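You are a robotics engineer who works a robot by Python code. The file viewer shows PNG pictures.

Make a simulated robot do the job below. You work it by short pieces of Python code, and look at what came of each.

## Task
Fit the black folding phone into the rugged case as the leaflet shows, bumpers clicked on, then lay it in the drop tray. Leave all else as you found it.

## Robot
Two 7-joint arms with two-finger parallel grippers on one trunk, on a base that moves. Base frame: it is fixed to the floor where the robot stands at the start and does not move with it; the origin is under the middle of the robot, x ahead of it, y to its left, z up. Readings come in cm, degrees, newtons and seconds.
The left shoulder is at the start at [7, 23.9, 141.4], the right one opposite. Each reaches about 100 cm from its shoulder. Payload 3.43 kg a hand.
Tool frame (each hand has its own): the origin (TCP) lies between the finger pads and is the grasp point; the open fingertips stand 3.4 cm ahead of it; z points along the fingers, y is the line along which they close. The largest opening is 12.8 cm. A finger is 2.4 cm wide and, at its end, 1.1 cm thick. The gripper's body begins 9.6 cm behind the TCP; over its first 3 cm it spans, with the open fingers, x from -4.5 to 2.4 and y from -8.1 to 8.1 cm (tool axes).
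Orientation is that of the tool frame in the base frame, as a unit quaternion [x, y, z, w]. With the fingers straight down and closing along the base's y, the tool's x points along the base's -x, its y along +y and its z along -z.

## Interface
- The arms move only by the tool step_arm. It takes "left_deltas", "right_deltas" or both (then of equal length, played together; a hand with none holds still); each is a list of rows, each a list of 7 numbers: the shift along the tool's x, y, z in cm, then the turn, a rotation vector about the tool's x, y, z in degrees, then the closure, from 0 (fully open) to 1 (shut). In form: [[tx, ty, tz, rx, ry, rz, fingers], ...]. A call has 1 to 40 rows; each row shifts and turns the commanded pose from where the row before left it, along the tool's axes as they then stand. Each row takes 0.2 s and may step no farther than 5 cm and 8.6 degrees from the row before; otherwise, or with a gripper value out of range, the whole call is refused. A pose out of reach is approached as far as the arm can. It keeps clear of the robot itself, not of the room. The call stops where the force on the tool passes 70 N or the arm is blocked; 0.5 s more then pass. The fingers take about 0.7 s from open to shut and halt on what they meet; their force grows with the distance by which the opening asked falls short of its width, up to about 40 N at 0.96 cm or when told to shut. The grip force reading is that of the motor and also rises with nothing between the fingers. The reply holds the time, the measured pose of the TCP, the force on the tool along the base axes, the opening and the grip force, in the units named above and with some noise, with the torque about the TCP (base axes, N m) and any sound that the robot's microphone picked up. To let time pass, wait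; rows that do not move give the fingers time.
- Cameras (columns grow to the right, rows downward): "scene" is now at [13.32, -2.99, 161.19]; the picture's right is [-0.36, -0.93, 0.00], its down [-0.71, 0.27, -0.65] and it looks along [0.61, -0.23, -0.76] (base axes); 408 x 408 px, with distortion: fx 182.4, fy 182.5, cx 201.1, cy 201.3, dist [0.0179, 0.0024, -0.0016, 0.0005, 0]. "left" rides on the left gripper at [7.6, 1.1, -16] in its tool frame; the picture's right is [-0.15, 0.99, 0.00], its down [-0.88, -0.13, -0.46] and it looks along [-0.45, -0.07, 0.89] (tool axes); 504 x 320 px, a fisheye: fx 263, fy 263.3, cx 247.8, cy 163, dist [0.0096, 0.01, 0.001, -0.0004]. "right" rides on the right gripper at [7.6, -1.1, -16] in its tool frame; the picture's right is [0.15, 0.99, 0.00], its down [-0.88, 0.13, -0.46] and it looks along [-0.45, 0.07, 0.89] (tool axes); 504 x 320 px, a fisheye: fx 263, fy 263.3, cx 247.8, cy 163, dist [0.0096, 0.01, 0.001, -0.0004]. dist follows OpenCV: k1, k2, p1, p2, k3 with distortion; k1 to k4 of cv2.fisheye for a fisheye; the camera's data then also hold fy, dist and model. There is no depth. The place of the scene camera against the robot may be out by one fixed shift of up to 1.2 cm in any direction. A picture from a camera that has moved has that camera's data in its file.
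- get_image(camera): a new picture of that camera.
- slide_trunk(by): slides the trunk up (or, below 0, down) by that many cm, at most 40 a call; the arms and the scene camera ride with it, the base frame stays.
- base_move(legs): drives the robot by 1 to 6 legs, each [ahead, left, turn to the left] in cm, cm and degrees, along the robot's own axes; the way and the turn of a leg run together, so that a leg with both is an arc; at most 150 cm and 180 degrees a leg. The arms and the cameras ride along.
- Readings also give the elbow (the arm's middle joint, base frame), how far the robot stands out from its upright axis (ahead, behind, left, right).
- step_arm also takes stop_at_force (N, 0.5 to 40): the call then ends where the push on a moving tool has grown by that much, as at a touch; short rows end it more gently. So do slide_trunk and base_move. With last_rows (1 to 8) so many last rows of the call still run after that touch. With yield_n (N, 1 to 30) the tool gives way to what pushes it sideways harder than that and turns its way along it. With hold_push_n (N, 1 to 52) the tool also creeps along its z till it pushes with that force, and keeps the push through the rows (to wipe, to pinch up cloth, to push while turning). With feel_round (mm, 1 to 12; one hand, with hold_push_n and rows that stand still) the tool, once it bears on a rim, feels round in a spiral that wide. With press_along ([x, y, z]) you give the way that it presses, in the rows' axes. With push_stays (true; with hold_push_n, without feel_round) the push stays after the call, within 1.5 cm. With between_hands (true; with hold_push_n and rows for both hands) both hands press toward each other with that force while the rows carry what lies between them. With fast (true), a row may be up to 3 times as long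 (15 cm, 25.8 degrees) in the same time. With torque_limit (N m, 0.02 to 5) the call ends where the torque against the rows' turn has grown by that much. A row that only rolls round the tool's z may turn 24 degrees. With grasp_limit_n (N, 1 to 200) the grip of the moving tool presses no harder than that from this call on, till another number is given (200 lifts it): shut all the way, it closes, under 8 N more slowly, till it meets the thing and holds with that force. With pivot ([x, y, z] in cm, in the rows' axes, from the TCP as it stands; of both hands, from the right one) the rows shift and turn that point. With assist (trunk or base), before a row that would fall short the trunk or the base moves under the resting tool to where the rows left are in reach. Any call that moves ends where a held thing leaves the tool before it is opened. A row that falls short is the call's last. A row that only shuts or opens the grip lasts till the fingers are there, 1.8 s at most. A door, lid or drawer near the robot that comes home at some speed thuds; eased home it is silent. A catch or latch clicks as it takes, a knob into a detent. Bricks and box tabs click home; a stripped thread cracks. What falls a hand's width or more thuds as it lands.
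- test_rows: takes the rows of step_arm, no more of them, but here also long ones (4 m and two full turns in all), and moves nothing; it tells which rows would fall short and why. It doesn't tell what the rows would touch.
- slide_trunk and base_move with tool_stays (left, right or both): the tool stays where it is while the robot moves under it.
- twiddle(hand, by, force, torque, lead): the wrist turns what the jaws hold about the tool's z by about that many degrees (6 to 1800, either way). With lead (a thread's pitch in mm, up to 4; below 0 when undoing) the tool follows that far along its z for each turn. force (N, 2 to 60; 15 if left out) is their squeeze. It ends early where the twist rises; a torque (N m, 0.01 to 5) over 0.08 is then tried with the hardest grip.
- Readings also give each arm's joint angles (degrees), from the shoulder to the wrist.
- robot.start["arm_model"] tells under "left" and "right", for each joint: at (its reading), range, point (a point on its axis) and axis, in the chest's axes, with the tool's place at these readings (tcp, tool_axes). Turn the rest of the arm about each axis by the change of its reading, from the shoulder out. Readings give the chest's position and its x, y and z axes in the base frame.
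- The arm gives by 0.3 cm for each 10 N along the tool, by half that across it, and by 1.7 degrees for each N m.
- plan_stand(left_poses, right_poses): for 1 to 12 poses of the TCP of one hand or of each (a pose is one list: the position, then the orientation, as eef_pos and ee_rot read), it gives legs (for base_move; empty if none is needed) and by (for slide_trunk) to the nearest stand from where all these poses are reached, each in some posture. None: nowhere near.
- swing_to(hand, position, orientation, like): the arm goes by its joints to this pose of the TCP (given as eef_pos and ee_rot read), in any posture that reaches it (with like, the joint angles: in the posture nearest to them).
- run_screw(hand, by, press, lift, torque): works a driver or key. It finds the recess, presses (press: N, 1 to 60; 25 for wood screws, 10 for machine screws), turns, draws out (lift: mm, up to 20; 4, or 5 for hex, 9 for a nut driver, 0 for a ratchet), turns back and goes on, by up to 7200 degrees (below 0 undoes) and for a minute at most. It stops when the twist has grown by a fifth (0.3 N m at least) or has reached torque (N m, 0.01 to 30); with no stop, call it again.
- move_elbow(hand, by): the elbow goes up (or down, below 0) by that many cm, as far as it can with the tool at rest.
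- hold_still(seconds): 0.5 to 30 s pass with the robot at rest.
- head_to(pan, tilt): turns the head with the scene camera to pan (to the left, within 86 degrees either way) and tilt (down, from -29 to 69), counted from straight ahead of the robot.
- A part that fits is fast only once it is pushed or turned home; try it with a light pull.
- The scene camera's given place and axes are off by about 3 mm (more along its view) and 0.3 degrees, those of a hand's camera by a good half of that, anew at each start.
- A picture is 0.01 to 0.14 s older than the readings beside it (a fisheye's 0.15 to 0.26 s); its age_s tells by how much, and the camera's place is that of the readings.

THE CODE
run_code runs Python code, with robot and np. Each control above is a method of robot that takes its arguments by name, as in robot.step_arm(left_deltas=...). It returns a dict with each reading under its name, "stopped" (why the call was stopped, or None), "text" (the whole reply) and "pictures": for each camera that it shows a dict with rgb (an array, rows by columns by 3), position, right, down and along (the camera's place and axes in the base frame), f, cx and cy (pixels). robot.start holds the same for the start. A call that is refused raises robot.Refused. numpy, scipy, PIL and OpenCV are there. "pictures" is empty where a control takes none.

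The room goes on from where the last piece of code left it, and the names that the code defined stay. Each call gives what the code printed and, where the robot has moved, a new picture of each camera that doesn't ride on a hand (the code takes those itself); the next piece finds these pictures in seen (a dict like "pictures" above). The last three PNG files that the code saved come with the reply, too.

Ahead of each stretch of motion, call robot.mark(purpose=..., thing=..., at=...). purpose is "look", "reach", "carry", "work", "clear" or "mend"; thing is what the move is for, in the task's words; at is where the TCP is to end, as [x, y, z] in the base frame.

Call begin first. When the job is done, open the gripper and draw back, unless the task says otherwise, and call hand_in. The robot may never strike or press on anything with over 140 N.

Request:
begin()

```text
The code runs in /workdir/runs/start0.
clock: 0.0
left_eef_pos: [38.34, 34.69, 98.41]
left_ee_rot: [0.001, 1.0, 0.0, -0.001]
left_ft_force: [-0.2, -0.7, -0.4]
left_torque: [-0.01, -0.04, -0.01]
left_finger_gap: 12.81
left_grip_force: 0.1
left_joint angles: [25.8, 64.7, -50.0, 131.7, -121.1, 89.9, -122.3]
left_elbow: [17.74, 61.4, 124.03]
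right_eef_pos: [33.1, -29.32, 97.99]
right_ee_rot: [0.0, 1.0, -0.001, -0.001]
right_ft_force: [-1.2, 0.6, 0.2]
right_torque: [0.01, -0.01, -0.02]
right_finger_gap: 12.82
right_grip_force: 0.1
right_joint angles: [3.1, 45.4, -24.5, 140.9, 46.6, -112.8, 53.1]
right_elbow: [11.43, -53.64, 110.73]
trunk travel left (down, up): [-89.4, 4.6]
robot x, y, heading: [0.07, -0.11, -0.0]
stands out: [43.8, 29.9, 69.8, 61.7]
chest position: [0.24, 0.01, 141.39]
chest axes: [[1.0, 0.0, -0.0021], [0.0, 1.0, -0.0003], [0.0021, 0.0003, 1.0]]
head pan, tilt: [-20.9, 49.4]
at 0 s; pictures: scene
```

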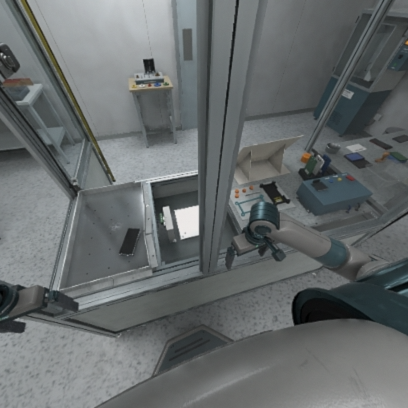

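```python
from PIL import Image
import cv2
print(robot.start.keys())
print(robot.start['text'])
def save(p,name,s=2):
    im=Image.fromarray(p['rgb']); im=im.resize((im.width*s,im.height*s),Image.LANCZOS); im.save(name)
for c,s in (('scene',3),('left',2),('right',2)):
    r=robot.get_image(camera=c)
    p=r['pictures'][c]
    print({k:v for k,v in p.items() if k!='rgb'})
    save(p,c+'.png',s)
print(robot.start['arm_model'])
```

```text
dict_keys(['stopped', 'text', 'clock', 'left_eef_pos', 'left_ee_rot', 'left_ft_force', 'left_torque', 'left_finger_gap', 'left_grip_force', 'left_joint angles', 'left_elbow', 'right_eef_pos', 'right_ee_rot', 'right_ft_force', 'right_torque', 'right_finger_gap', 'right_grip_force', 'right_joint angles', 'right_elbow', 'trunk travel left (down, up)', 'robot x, y, heading', 'stands out', 'chest position', 'chest axes', 'head pan, tilt', 'pictures', 'arm_model'])
clock: 0.0
left_eef_pos: [38.34, 34.69, 98.41]
left_ee_rot: [0.001, 1.0, 0.0, -0.001]
left_ft_force: [-0.2, -0.7, -0.4]
left_torque: [-0.01, -0.04, -0.01]
left_finger_gap: 12.81
left_grip_force: 0.1
left_joint angles: [25.8, 64.7, -50.0, 131.7, -121.1, 89.9, -122.3]
left_elbow: [17.74, 61.4, 124.03]
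right_eef_pos: [33.1, -29.32, 97.99]
right_ee_rot: [0.0, 1.0, -0.001, -0.001]
right_ft_force: [-1.2, 0.6, 0.2]
right_torque: [0.01, -0.01, -0.02]
right_finger_gap: 12.82
right_grip_force: 0.1
right_joint angles: [3.1, 45.4, -24.5, 140.9, 46.6, -112.8, 53.1]
right_elbow: [11.43, -53.64, 110.73]
trunk travel left (down, up): [-89.4, 4.6]
robot x, y, heading: [0.07, -0.11, -0.0]
stands out: [43.8, 29.9, 69.8, 61.7]
chest position: [0.24, 0.01, 141.39]
chest axes: [[1.0, 0.0, -0.0021], [0.0, 1.0, -0.0003], [0.0021, 0.0003, 1.0]]
head pan, tilt: [-20.9, 49.4]
{'position': array([ 13.32,  -2.99, 161.19]), 'right': array([-0.3566, -0.9343,  0.001 ]), 'down': array([-0.7103,  0.2704, -0.6499]), 'along': array([ 0.6069, -0.2325, -0.76  ]), 'f': 182.4, 'cx': 201.1, 'cy': 201.3, 'fy': 182.5, 'dist': array([ 0.0179,  0.0024, -0.0016,  0.0005,  0.    ]), 'model': 'radial', 'age_s': 0.05}
{'position': array([ 30.77,  35.95, 114.41]), 'right': array([ 1.460e-01,  9.893e-01, -3.000e-04]), 'down': array([ 0.8814, -0.1299,  0.454 ]), 'along': array([ 0.4491, -0.0666, -0.891 ]), 'f': 263.0, 'cx': 247.8, 'cy': 163.0, 'fy': 263.3, 'dist': array([ 0.0096,  0.01  ,  0.001 , -0.0004]), 'model': 'fisheye', 'age_s': 0.203}
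{'position': array([ 25.23, -30.5 , 114.03]), 'right': array([-0.1442,  0.9895,  0.0024]), 'down': array([0.8809, 0.1272, 0.4559]), 'along': array([ 0.4509,  0.0679, -0.89  ]), 'f': 263.0, 'cx': 247.8, 'cy': 163.0, 'fy': 263.3, 'dist': array([ 0.0096,  0.01  ,  0.001 , -0.0004]), 'model': 'fisheye', 'age_s': 0.192}
{'left': {'at': [25.78, 64.73, -49.99, 131.69, -121.11, 89.89, -122.25], 'range': [[-66.0, 170.0], [-23.0, 147.0], [-147.0, 147.0], [2.0, 144.0], [-164.0, 164.0], [-115.0, 115.0], [-172.0, 172.0]], 'point': [[6.7, 16.28, 0.05], [6.7, 23.9, 0.06], [9.1, 35.52, -4.88], [17.57, 61.58, -17.5], [25.68, 53.96, -19.19], [37.9, 34.61, -19.2], [37.92, 34.61, -24.7]], 'axis': [[0.0, -1.0, -0.0003], [0.8996, -0.0001, 0.4368], [-0.1865, -0.9044, 0.3838], [-0.4351, -0.2742, -0.8576], [-0.5338, 0.8456, 0.0005], [0.8456, 0.5338, 0.0028], [-0.0031, -0.0003, 1.0]], 'slides': [False, False, False, False, False, False, False], 'tcp': [37.97, 34.62, -42.8], 'tool_axes': [[-1.0, -0.0002, -0.0031], [-0.0002, 1.0, 0.0003], [0.0031, 0.0003, -1.0]]}, 'right': {'at': [3.15, 45.4, -24.51, 140.92, 46.61, -112.84, 53.13], 'range': [[-66.0, 170.0], [-23.0, 147.0], [-147.0, 147.0], [2.0, 144.0], [-164.0, 164.0], [-115.0, 115.0], [-172.0, 172.0]], 'point': [[6.7, -16.37, 0.04], [6.7, -23.99, 0.04], [7.22, -33.14, -8.97], [11.44, -53.53, -30.79], [19.81, -46.33, -28.64], [32.45, -29.48, -19.68], [32.47, -29.47, -25.18]], 'axis': [[0.0, -1.0, -0.0003], [-0.9984, 0.0, -0.057], [0.04, -0.7118, -0.7012], [0.3773, -0.639, 0.6703], [0.5522, 0.7363, 0.3912], [0.7995, -0.6007, 0.0022], [0.0037, 0.0012, -1.0]], 'slides': [False, False, False, False, False, False, False], 'tcp': [32.54, -29.45, -43.28], 'tool_axes': [[-1.0, 0.0008, -0.0037], [0.0008, 1.0, 0.0012], [0.0037, 0.0012, -1.0]]}}
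at 0 s; pictures: scene.png, left.png, right.png
```

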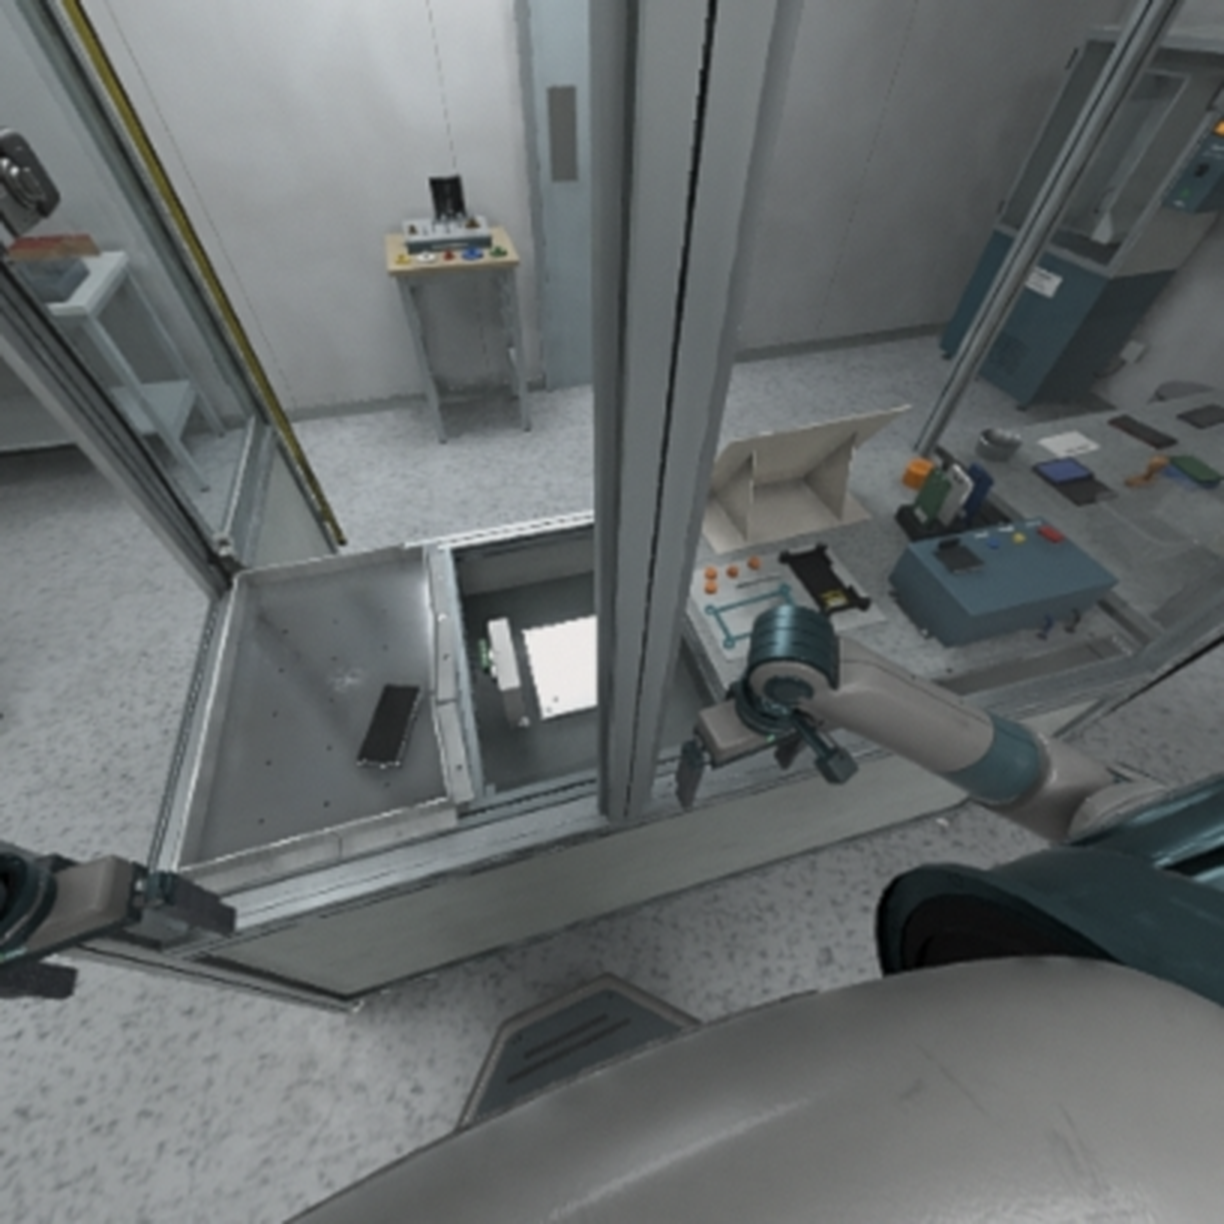

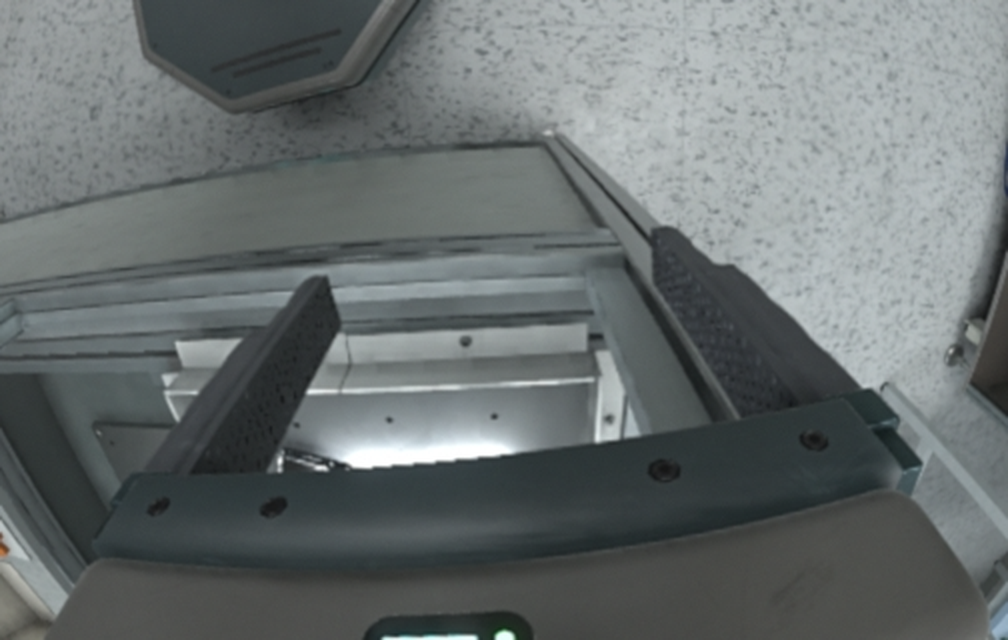

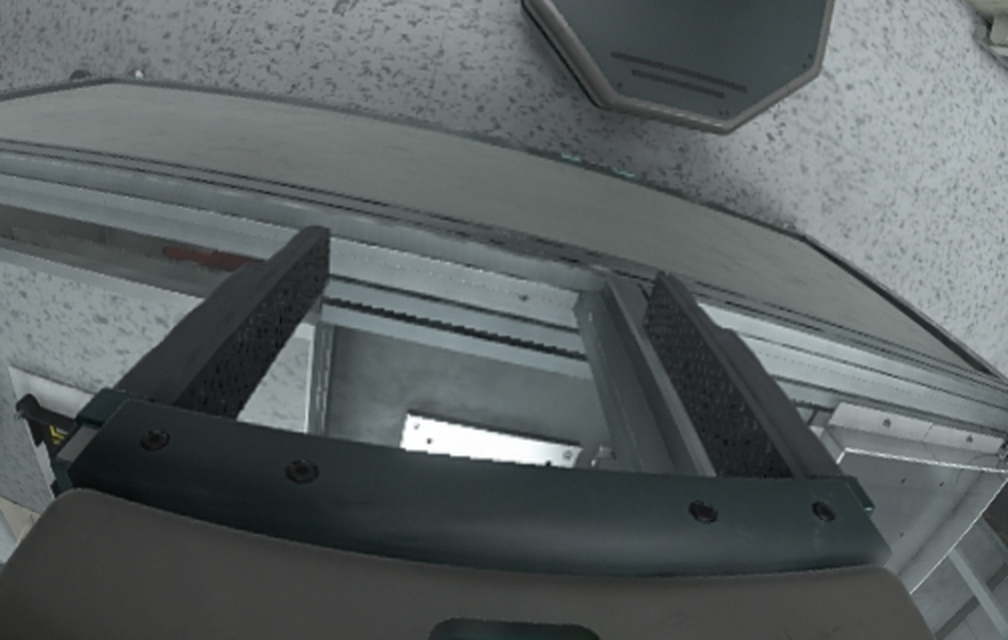

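```python
robot.mark(purpose="look", thing="rugged case and leaflet", at=[33.1,-29.3,98])
r=robot.head_to(pan=-45,tilt=30)
p=robot.get_image(camera='scene')['pictures']['scene']; P1=p
save(p,'s1.png',3)
print(r['text'])
```

```text
clock: 1.3
left_eef_pos: [38.32, 34.66, 98.43]
left_ee_rot: [0.001, 1.0, 0.0, -0.001]
left_ft_force: [0.0, -0.6, 0.1]
left_torque: [0.0, 0.0, -0.02]
left_finger_gap: 12.81
left_grip_force: 0.1
left_joint angles: [25.8, 64.7, -50.0, 131.7, -121.0, 89.9, -122.2]
left_elbow: [17.74, 61.4, 124.03]
right_eef_pos: [33.08, -29.35, 98.03]
right_ee_rot: [0.0, 1.0, -0.001, -0.001]
right_ft_force: [-0.1, 0.4, -0.3]
right_torque: [0.0, -0.03, 0.0]
right_finger_gap: 12.82
right_grip_force: 0.3
right_joint angles: [3.2, 45.4, -24.5, 141.0, 46.7, -112.9, 53.2]
right_elbow: [11.43, -53.64, 110.73]
trunk travel left (down, up): [-89.4, 4.6]
robot x, y, heading: [0.07, -0.11, -0.0]
stands out: [43.8, 29.9, 69.8, 61.7]
chest position: [0.24, 0.01, 141.39]
chest axes: [[1.0, 0.0, -0.0021], [0.0, 1.0, -0.0003], [0.0021, 0.0003, 1.0]]
head pan, tilt: [-45.0, 29.9]
at 1 s; pictures: scene, s1.png
```

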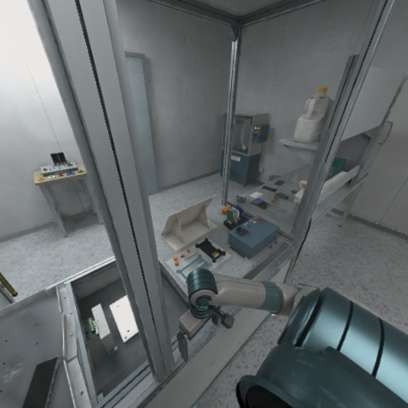

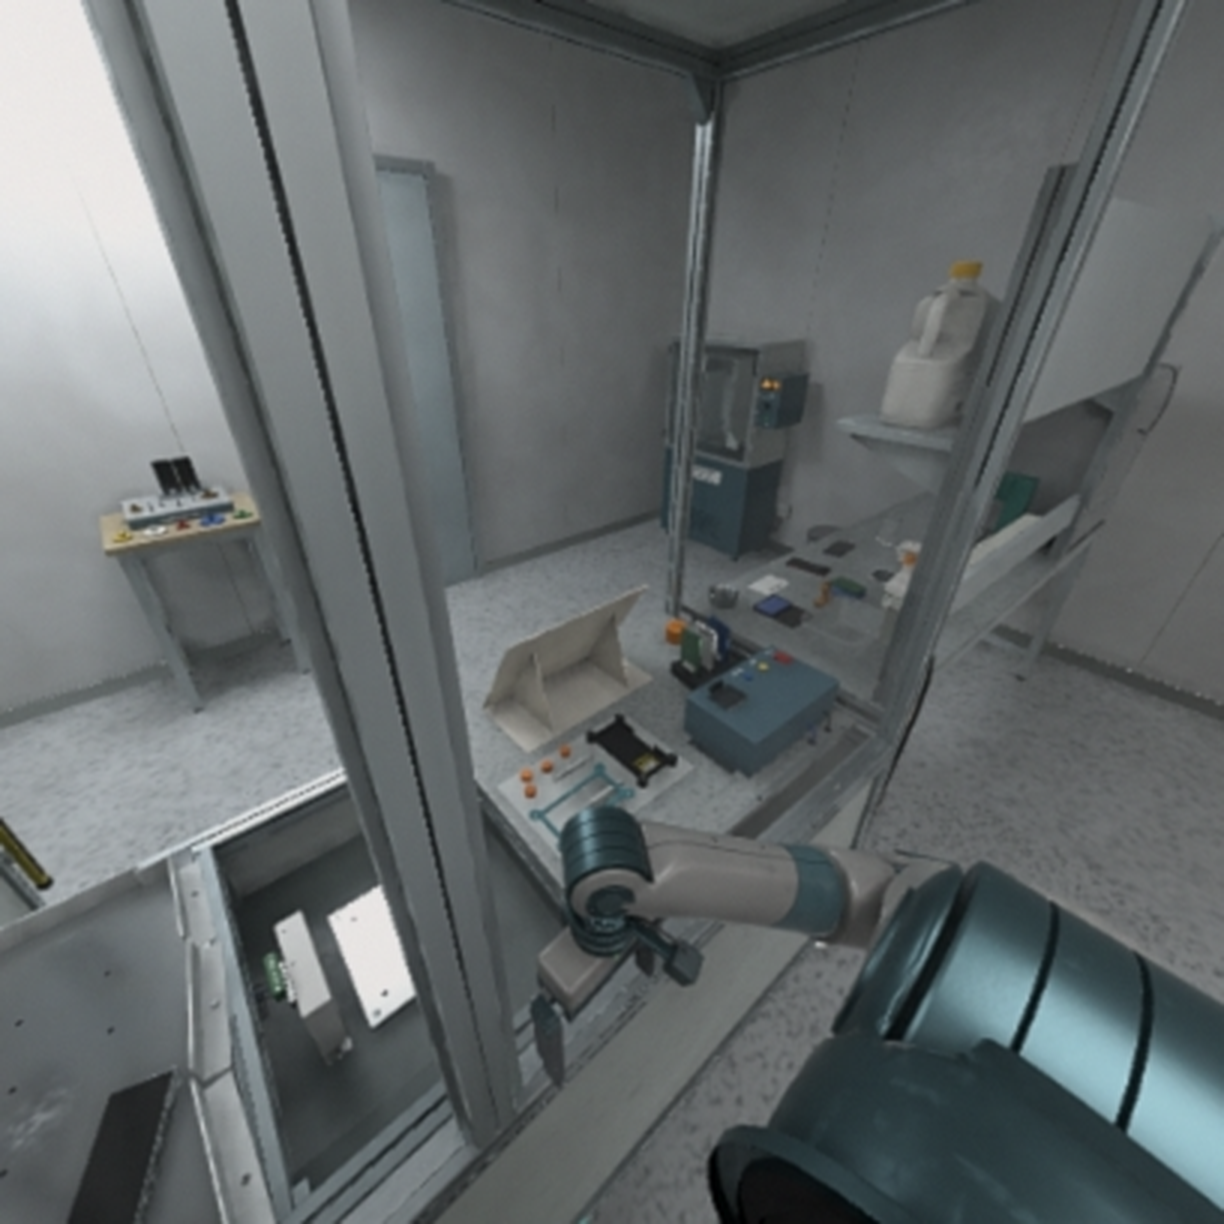

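```python
robot.mark(purpose="look", thing="drop tray and the way round the enclosure", at=[38.3,34.7,98.4])
r=robot.head_to(pan=40,tilt=22)
p=robot.get_image(camera='scene')['pictures']['scene']; P2=p
save(p,'s1.png',3)
P0=robot.start['pictures']['scene']
def crop(p,box,name,s=6):
    im=Image.fromarray(p['rgb']).crop(box); im=im.resize((im.width*s,im.height*s),Image.LANCZOS); im.save(name)
crop(P0,(220,120,408,250),'c0.png',7)
```

```text
at 3 s; pictures: scene, s1.png, c0.png
```

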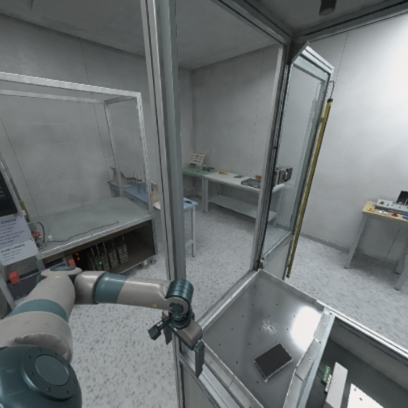

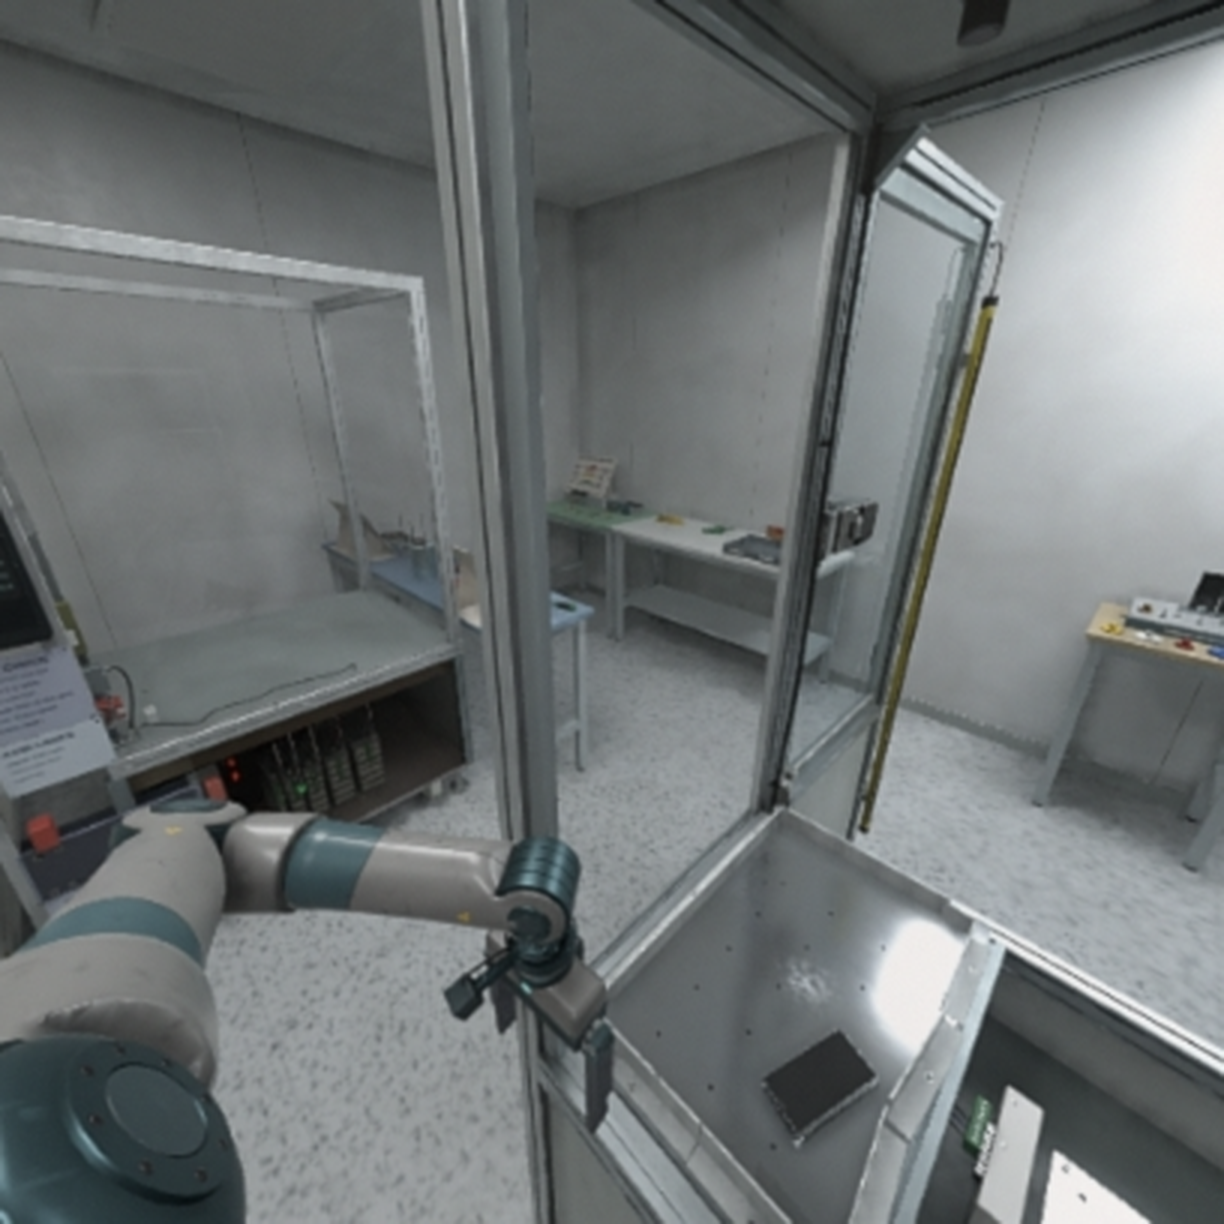

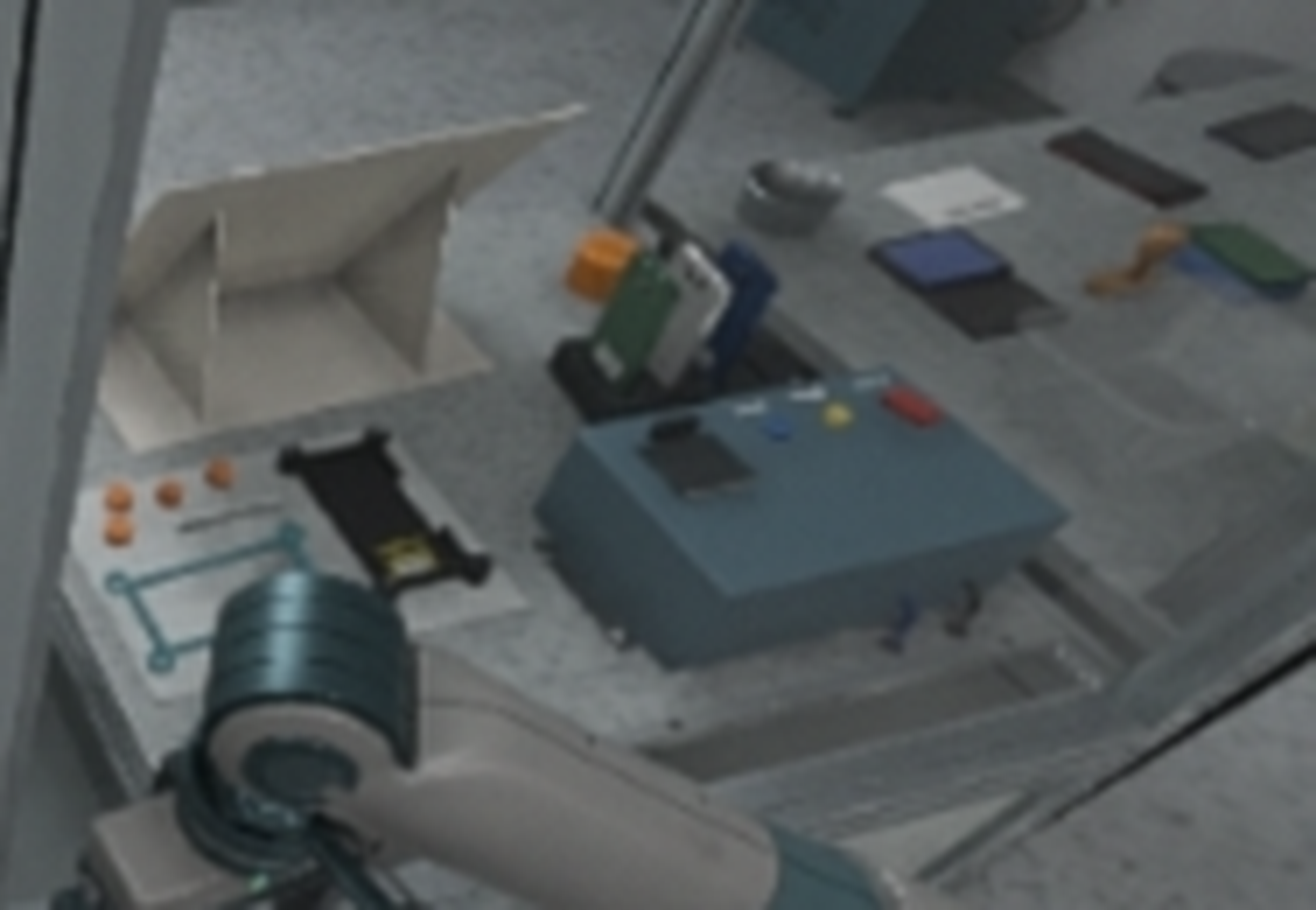

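```python
from scipy.spatial.transform import Rotation as Rot
def Kmat(p): return np.array([[p['f'],0,p['cx']],[0,p.get('fy',p['f']),p['cy']],[0,0,1.]])
def Rcam(p): return np.array([p['right'],p['down'],p['along']]).T
def ray(p,uv):
    uv=np.array(uv,float).reshape(-1,1,2)
    if p['model']=='fisheye': n=cv2.fisheye.undistortPoints(uv,Kmat(p),np.array(p['dist'],float).reshape(4,1))
    else: n=cv2.undistortPoints(uv,Kmat(p),np.array(p['dist'],float))
    n=n.reshape(-1,2); d=np.c_[n,np.ones(len(n))]@Rcam(p).T
    d/=np.linalg.norm(d,axis=1)[:,None]
    return d[0] if len(d)==1 else d
def hit(p,uv,z,ax=2):
    d=ray(p,uv); o=np.array(p['position'])
    if d.ndim==1: return o+d*(z-o[ax])/d[ax]
    return o+d*((z-o[ax])/d[:,ax])[:,None]
def proj(p,X):
    X=np.array(X,float).reshape(-1,3); c=(X-p['position'])@Rcam(p)
    if p['model']=='fisheye':
        r=np.hypot(c[:,0],c[:,1]); th=np.arctan2(r,c[:,2]); k=p['dist']
        td=th*(1+k[0]*th**2+k[1]*th**4+k[2]*th**6+k[3]*th**8); s=td/np.maximum(r,1e-9)
        u=np.c_[p['f']*c[:,0]*s+p['cx'],p['fy']*c[:,1]*s+p['cy']]
    else:
        u,_=cv2.projectPoints(c,np.zeros(3),np.zeros(3),Kmat(p),np.array(p['dist'],float)); u=u.reshape(-1,2)
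    return u[0] if len(u)==1 else u
def tri(obs):
    A=np.zeros((3,3));b=np.zeros(3)
    for p,uv in obs:
        d=ray(p,uv);M=np.eye(3)-np.outer(d,d);A+=M;b+=M@p['position']
    X=np.linalg.solve(A,b)
    return X,[float(np.linalg.norm(proj(p,X)-np.array(uv))) for p,uv in obs]
def U(x,y,s=3,o=(0,0)): return ((x+.5)/s-.5+o[0],(y+.5)/s-.5+o[1])
np.set_printoptions(precision=2,suppress=True)
PL0=robot.get_image(camera='left')['pictures']['left'];PR0=robot.get_image(camera='right')['pictures']['right']
print('foot left',hit(P0,U(352,1008),0),hit(PL0,U(548,133,2),0))
print('foot right',hit(P0,U(940,822),0),hit(PR0,U(137,73,2),0))
print('post bottom',tri([(P0,U(625,820)),(PR0,U(600,272,2)),(PL0,U(5,305,2))]))
print('tray corner',tri([(P0,U(452,798)),(PR0,U(845,452,2)),(PL0,U(167,392,2))]))
print('tray corner2',tri([(P0,U(183,868)),(PL0,U(593,378,2))]))
print('mat corner',tri([(P0,U(885,620)),(PR0,U(10,367,2))]))
print('case corner',tri([(P0,U(865,603)),(PR0,U(27,405,2))]))
print('far wall',hit(P0,U(380,405),0),hit(P0,U(850,345),0))
print('small table legs',hit(P0,U(443,440),0),hit(P0,U(527,430),0))
print('wing',hit(P0,U(340,545),0),hit(P2,U(852,838),0))
print('cab',hit(P2,U(460,790),0),'blue tbl',hit(P2,U(581,770),0),'white',hit(P2,U(617,640),0),hit(P2,U(820,700),0))
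```

```text
foot left [46.21 48.04  0.  ] [43.99 45.12  0.  ]
foot right [  30.89 -113.12   -0.  ] [  27.82 -116.62    0.  ]
post bottom (array([ 39.11, -18.62,  76.47]), [4.785081877468917, 11.330109297828558, 4.064643689499769])
tray corner (array([48.93,  6.03, 83.24]), [1.5719686654362763, 2.1772026691668738, 3.0847590171597083])
tray corner2 (array([51.15, 39.84, 84.91]), [1.7015521449646263, 4.789629553634681])
mat corner (array([ 53.72, -75.08,  82.03]), [2.184986942836867, 5.215153811254575])
case corner (array([ 59.06, -75.36,  81.12]), [2.2296410906890016, 5.235654954273212])
far wall [323.35  12.44   0.  ] [ 290.61 -277.74    0.  ]
small table legs [276.85 -14.14   0.  ] [270.63 -57.45   0.  ]
wing [213.2   40.83   0.  ] [202.64  39.27   0.  ]
cab [120.19 179.72   0.  ] blue tbl [164.25 147.9    0.  ] white [282.96 221.96   0.  ] [295.59  85.41   0.  ]
at 3 s; pictures: none, as the robot has not moved
```

```python
def grab(c,n=6):
    ps=[robot.get_image(camera=c)['pictures'][c] for i in range(n)]
    p=dict(ps[-1]); p['rgb']=np.mean([q['rgb'].astype(float) for q in ps],0).round().astype(np.uint8)
    for k in ('position','right','down','along'): p[k]=np.mean([q[k] for q in ps],0)
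    return p
PL0=grab('left');PR0=grab('right');P2=grab('scene')
crop(PR0,(130,90,400,250),'a.png',5)
crop(PL0,(0,90,400,260),'b.png',3)
crop(P2,(160,230,408,408),'c.png',5)
for n,uv in dict(farleft=(780,810),trayfar=(975,925),phone=(820,1085)).items(): print(n,hit(P2,U(*uv),83))
for n,uv in dict(farright=(925,450),leafA=(718,553),leafB=(872,517),rack=(945,520),matfar=(830,550),case=(822,578),bump=(711,575),nearright=(1140,660),deckedge=(690,620),deckedge2=(725,690),fr=(590,518)).items(): print(n,hit(P0,U(*uv),80))
print('base',hit(P0,U(605,977),20),hit(PR0,U(727,131,2),20),tri([(P0,U(605,977)),(PR0,U(727,131,2)),(PL0,U(232,112,2))]))
```

```text
farleft [106.03  36.83  83.  ]
trayfar [101.74   1.91  83.  ]
phone [63.28 13.23 83.  ]
farright [  97.44 -122.52   80.  ]
leafA [ 83.09 -55.53  80.  ]
leafB [ 80.96 -93.31  80.  ]
rack [  74.3  -107.62   80.  ]
matfar [ 75.38 -78.14  80.  ]
case [ 69.1 -71.7  80. ]
bump [ 77.89 -51.09  80.  ]
nearright [  32.38 -111.58   80.  ]
deckedge [ 68.8  -41.75  80.  ]
deckedge2 [ 52.74 -40.37  80.  ]
fr [103.39 -34.    80.  ]
base [28.2  -8.96 20.  ] [26.28 13.22 20.  ] (array([26.25, -2.65, 47.14]), [10.259813753487743, 11.186163955981334, 10.83075422233663])
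at 3 s; pictures: a.png, b.png, c.png
```

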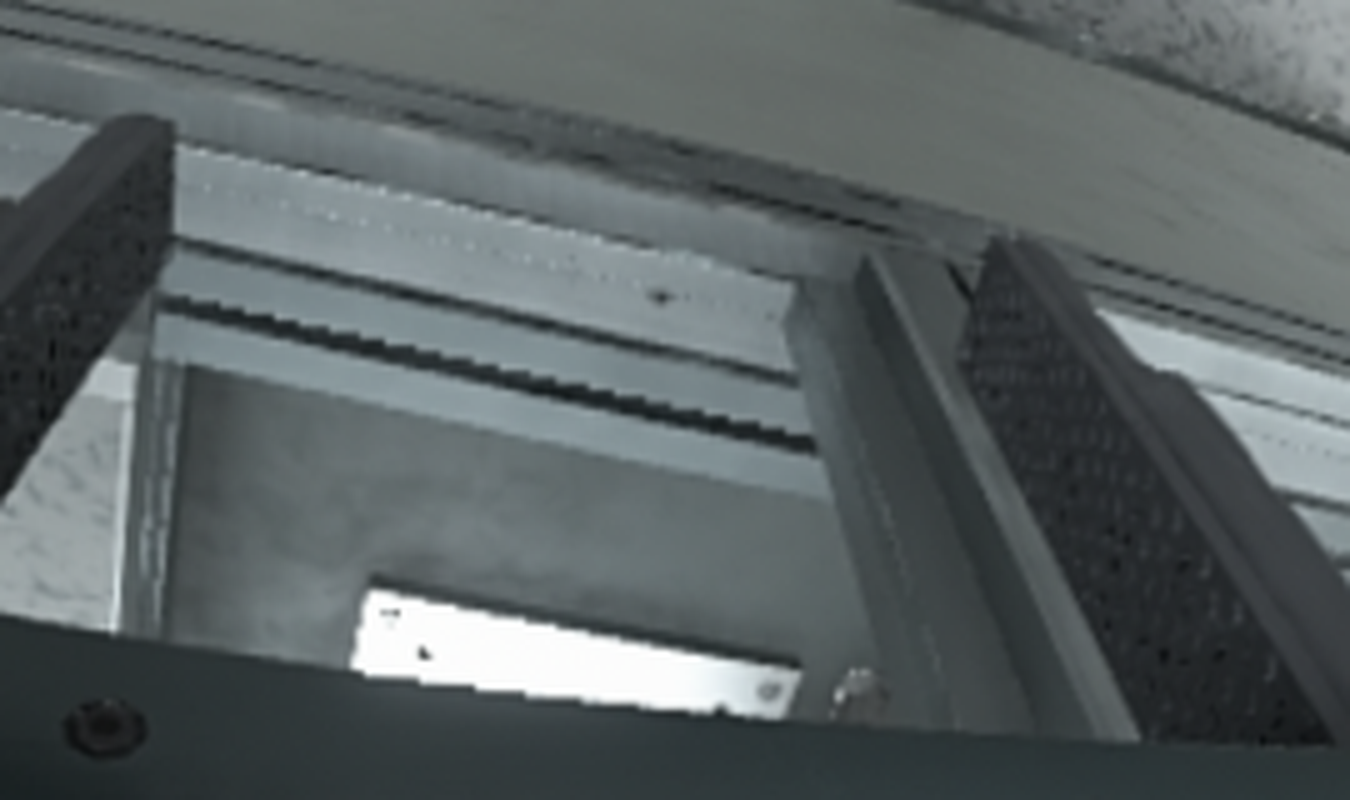

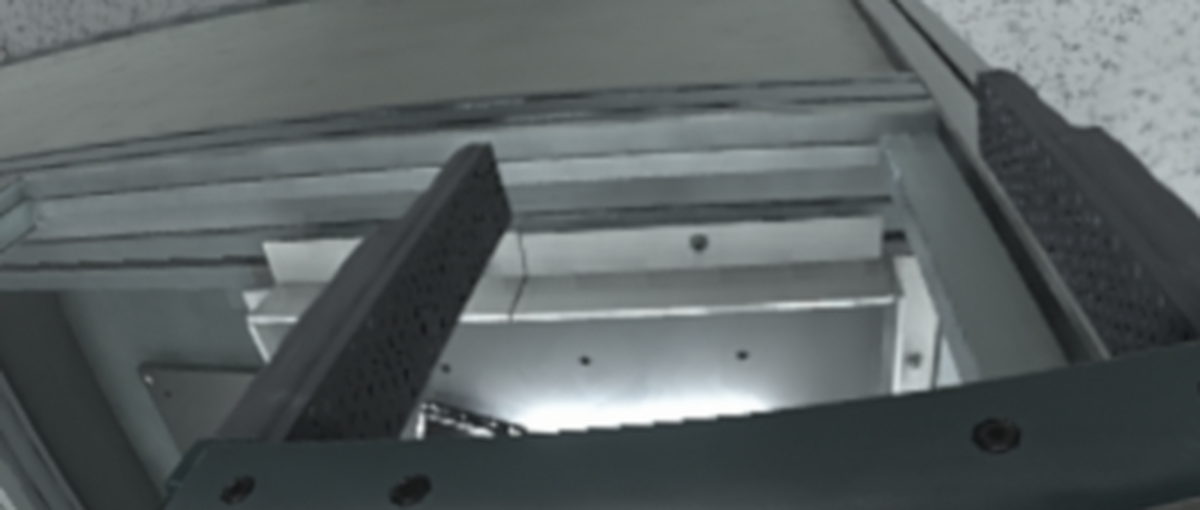

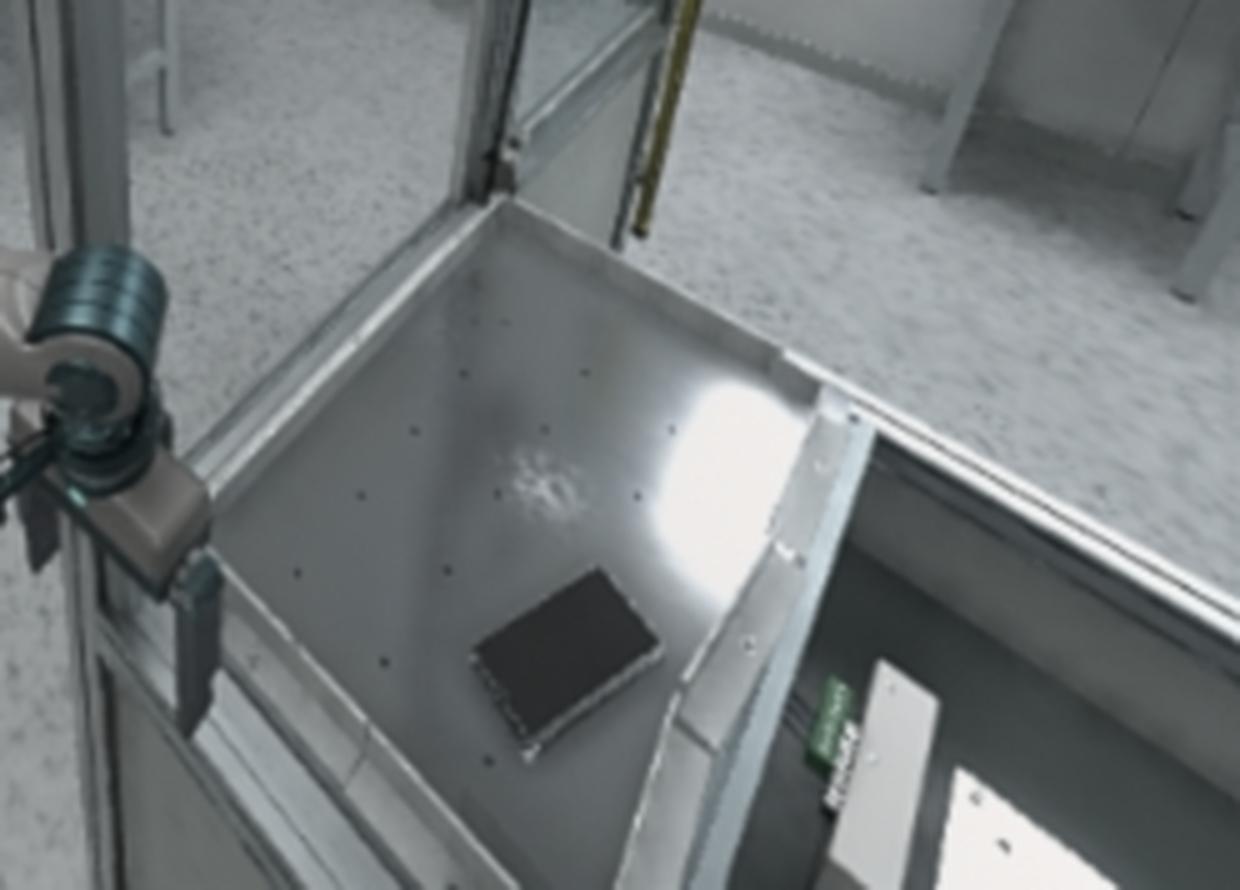

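```python
def m(p,x,y,r=3): 
    a=p['rgb'][y-r:y+r+1,x-r:x+r+1].reshape(-1,3).astype(float); return a.mean(0),a.std(0).mean().round(1)
for y,xl,xr in ((20,135,184),(50,138,184),(100,147,186),(130,152,187),(250,160,200),(275,160,195)):
    print(y,m(P2,xl,y,2),m(P2,xr,y,2))
def enh(p,box,name,s=4,lo=None,hi=None,g=1):
    a=p['rgb'][box[1]:box[3],box[0]:box[2]].astype(float)
    lo=np.percentile(a,1) if lo is None else lo; hi=np.percentile(a,99) if hi is None else hi
    a=np.clip((a-lo)/(hi-lo),0,1)**g*255
    im=Image.fromarray(a.astype(np.uint8)); im.resize((im.width*s,im.height*s),Image.BICUBIC).save(name)
enh(P2,(100,0,408,300),'a.png',4,60,190)
enh(P1,(150,0,408,300),'b.png',4,40,170)
enh(PR0,(0,60,504,300),'c.png',3,60,220)
```

```text
20 (array([83.08, 87.04, 87.36]), np.float64(1.2)) (array([91.68, 96.28, 95.88]), np.float64(0.4))
50 (array([79.08, 82.96, 82.28]), np.float64(2.7)) (array([86.76, 90.8 , 90.2 ]), np.float64(1.5))
100 (array([106.04, 109.96, 110.04]), np.float64(1.9)) (array([86.92, 90.16, 90.08]), np.float64(1.1))
130 (array([119.88, 124.24, 124.04]), np.float64(1.1)) (array([103.28, 107.24, 107.24]), np.float64(2.2))
250 (array([103.12, 109.08, 111.04]), np.float64(2.5)) (array([124.12, 129.8 , 131.36]), np.float64(5.4))
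275 (array([149.96, 155.16, 157.16]), np.float64(3.4)) (array([146.04, 151.44, 153.4 ]), np.float64(4.0))
at 3 s; pictures: a.png, b.png, c.png
```

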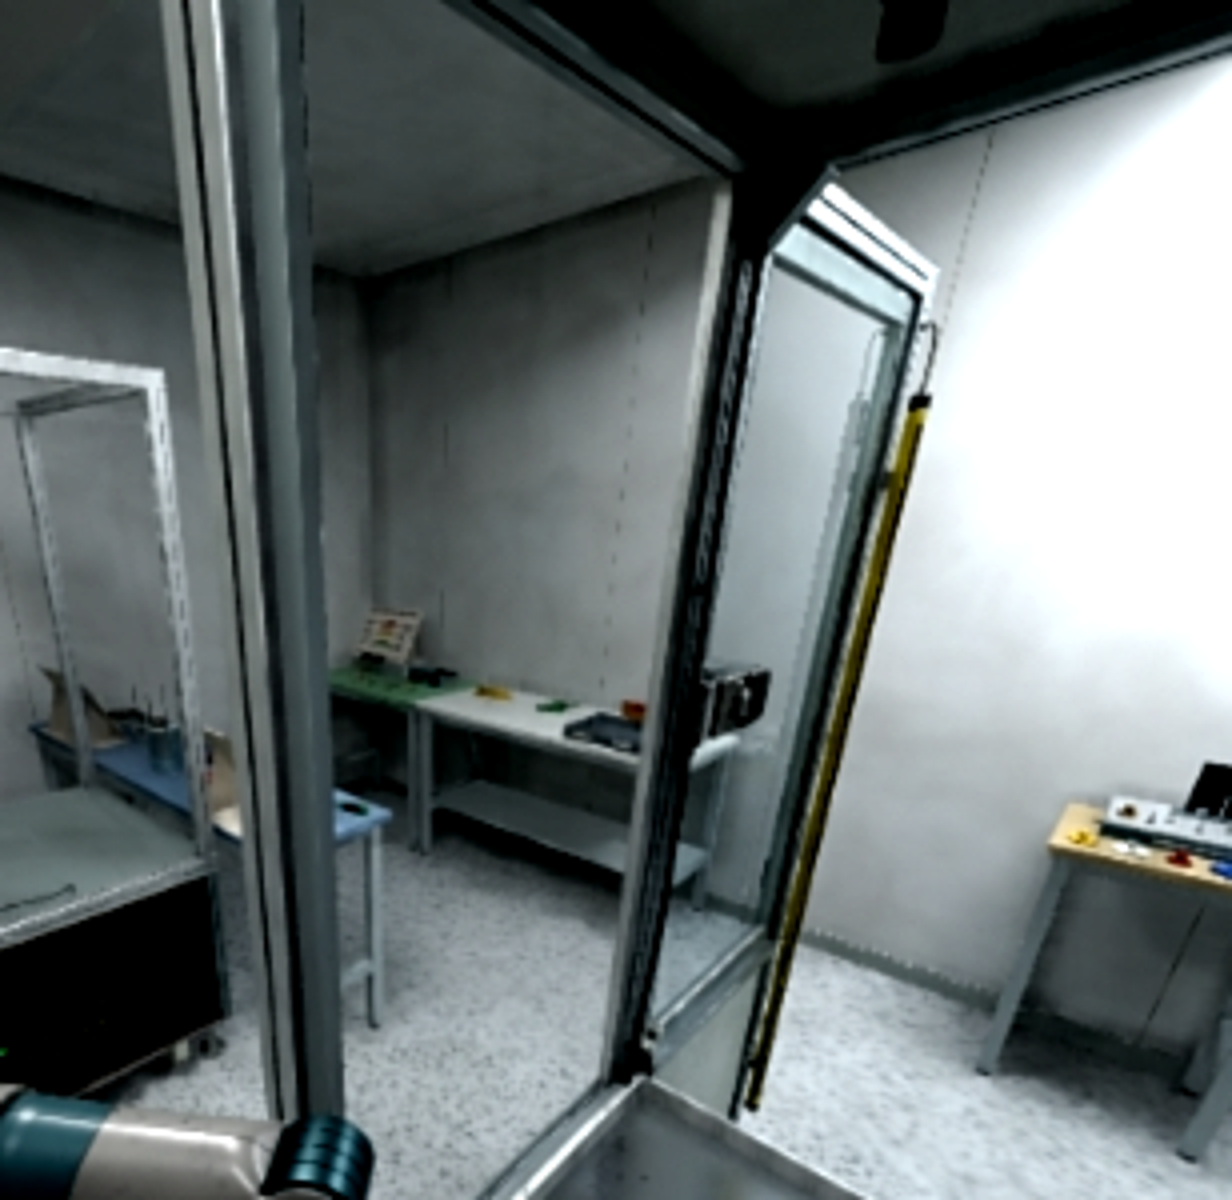

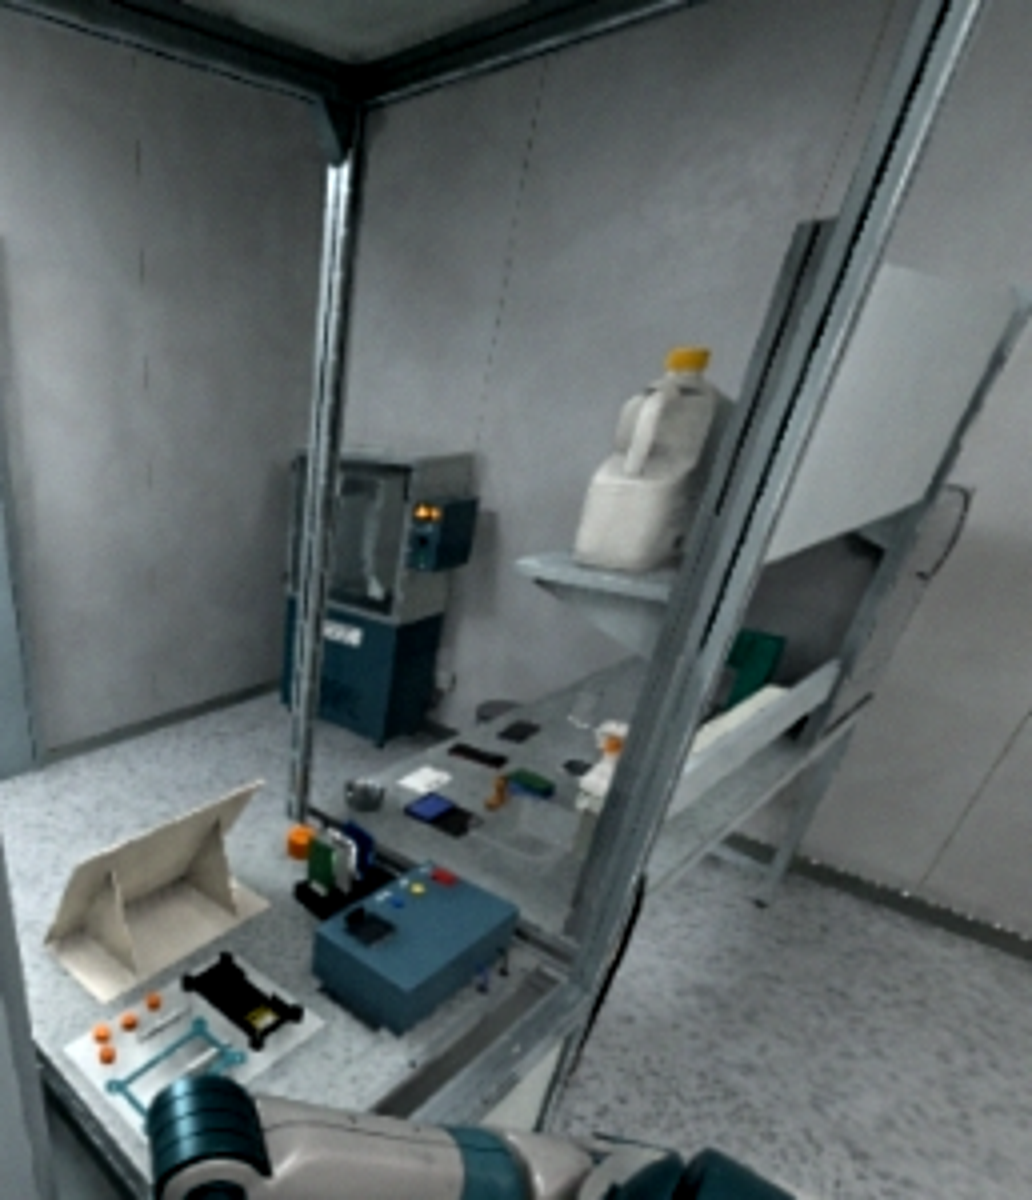

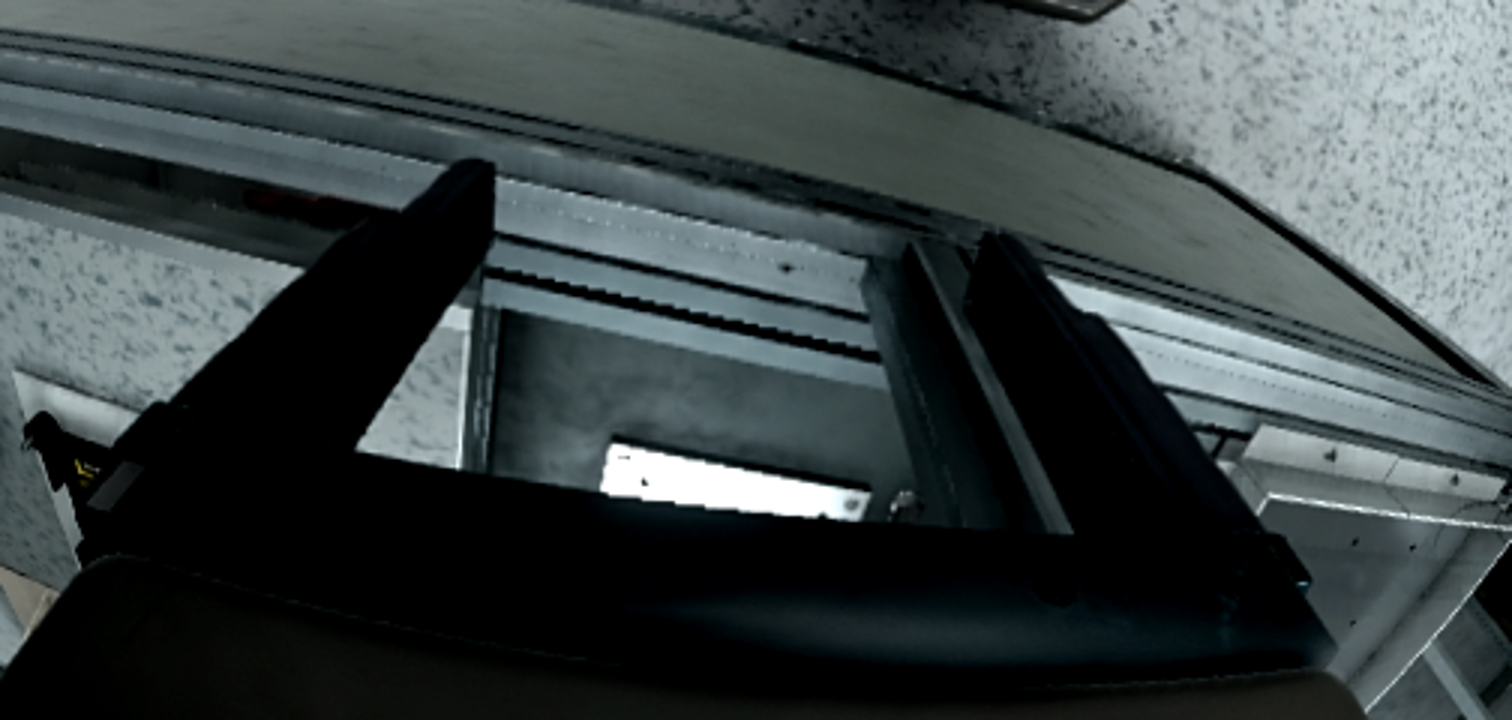

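```python
from PIL import ImageDraw
def plan(p,z,xr,yr,res=0.1,grid=10,gain=1.0,gamma=1.0):
    xs=np.arange(xr[1],xr[0],-res); ys=np.arange(yr[1],yr[0],-res)
    Y,X=np.meshgrid(ys,xs); W=np.c_[X.ravel(),Y.ravel(),np.full(X.size,z)]
    c=(W-p['position'])@Rcam(p)
    if p['model']=='fisheye': uv=proj(p,W)
    else:
        x=c[:,0]/c[:,2];y=c[:,1]/c[:,2];r2=x*x+y*y;k=p['dist'];d=1+k[0]*r2+k[1]*r2*r2
        uv=np.c_[p['f']*(x*d+2*k[2]*x*y+k[3]*(r2+2*x*x))+p['cx'],p['fy']*(y*d+k[2]*(r2+2*y*y)+2*k[3]*x*y)+p['cy']]
        uv[c[:,2]<=0]=-100
    im=cv2.remap(p['rgb'],uv[:,0].reshape(X.shape).astype(np.float32),uv[:,1].reshape(X.shape).astype(np.float32),cv2.INTER_CUBIC)
    im=(np.clip(im/255.*gain,0,1)**gamma*255).astype(np.uint8)
    im=Image.fromarray(im); d=ImageDraw.Draw(im)
    if grid:
        gx=np.arange(np.ceil(xr[0]/grid)*grid,xr[1]+1e-6,grid); gy=np.arange(np.ceil(yr[0]/grid)*grid,yr[1]+1e-6,grid)
        for x in gx:
            v=(xr[1]-x)/res; d.text((2,v-5),'%g'%x,fill=(255,255,0))
            for y in gy:
                u=(yr[1]-y)/res; d.line([u-3,v,u+3,v],fill=(255,0,0)); d.line([u,v-3,u,v+3],fill=(255,0,0))
        for y in gy: d.text(((yr[1]-y)/res-8,2),'%g'%y,fill=(255,255,0))
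    return im
def vcat(ims,name):
    W=max(i.width for i in ims);H=sum(i.height for i in ims);o=Image.new('RGB',(W,H));y=0
    for i in ims:o.paste(i,(0,y));y+=i.height
    o.save(name)
def hcat(ims,name):
    W=sum(i.width for i in ims);H=max(i.height for i in ims);o=Image.new('RGB',(W,H));x=0
    for i in ims:o.paste(i,(x,0));x+=i.width
    o.save(name)
plan(P0,82,(20,120),(-190,60),0.17).save('a.png')
vcat([plan(p,82,(28,66),(-80,55),0.1) for p in (P0,PL0,PR0)],'b.png')
```

```text
at 3 s; pictures: a.png, b.png
```

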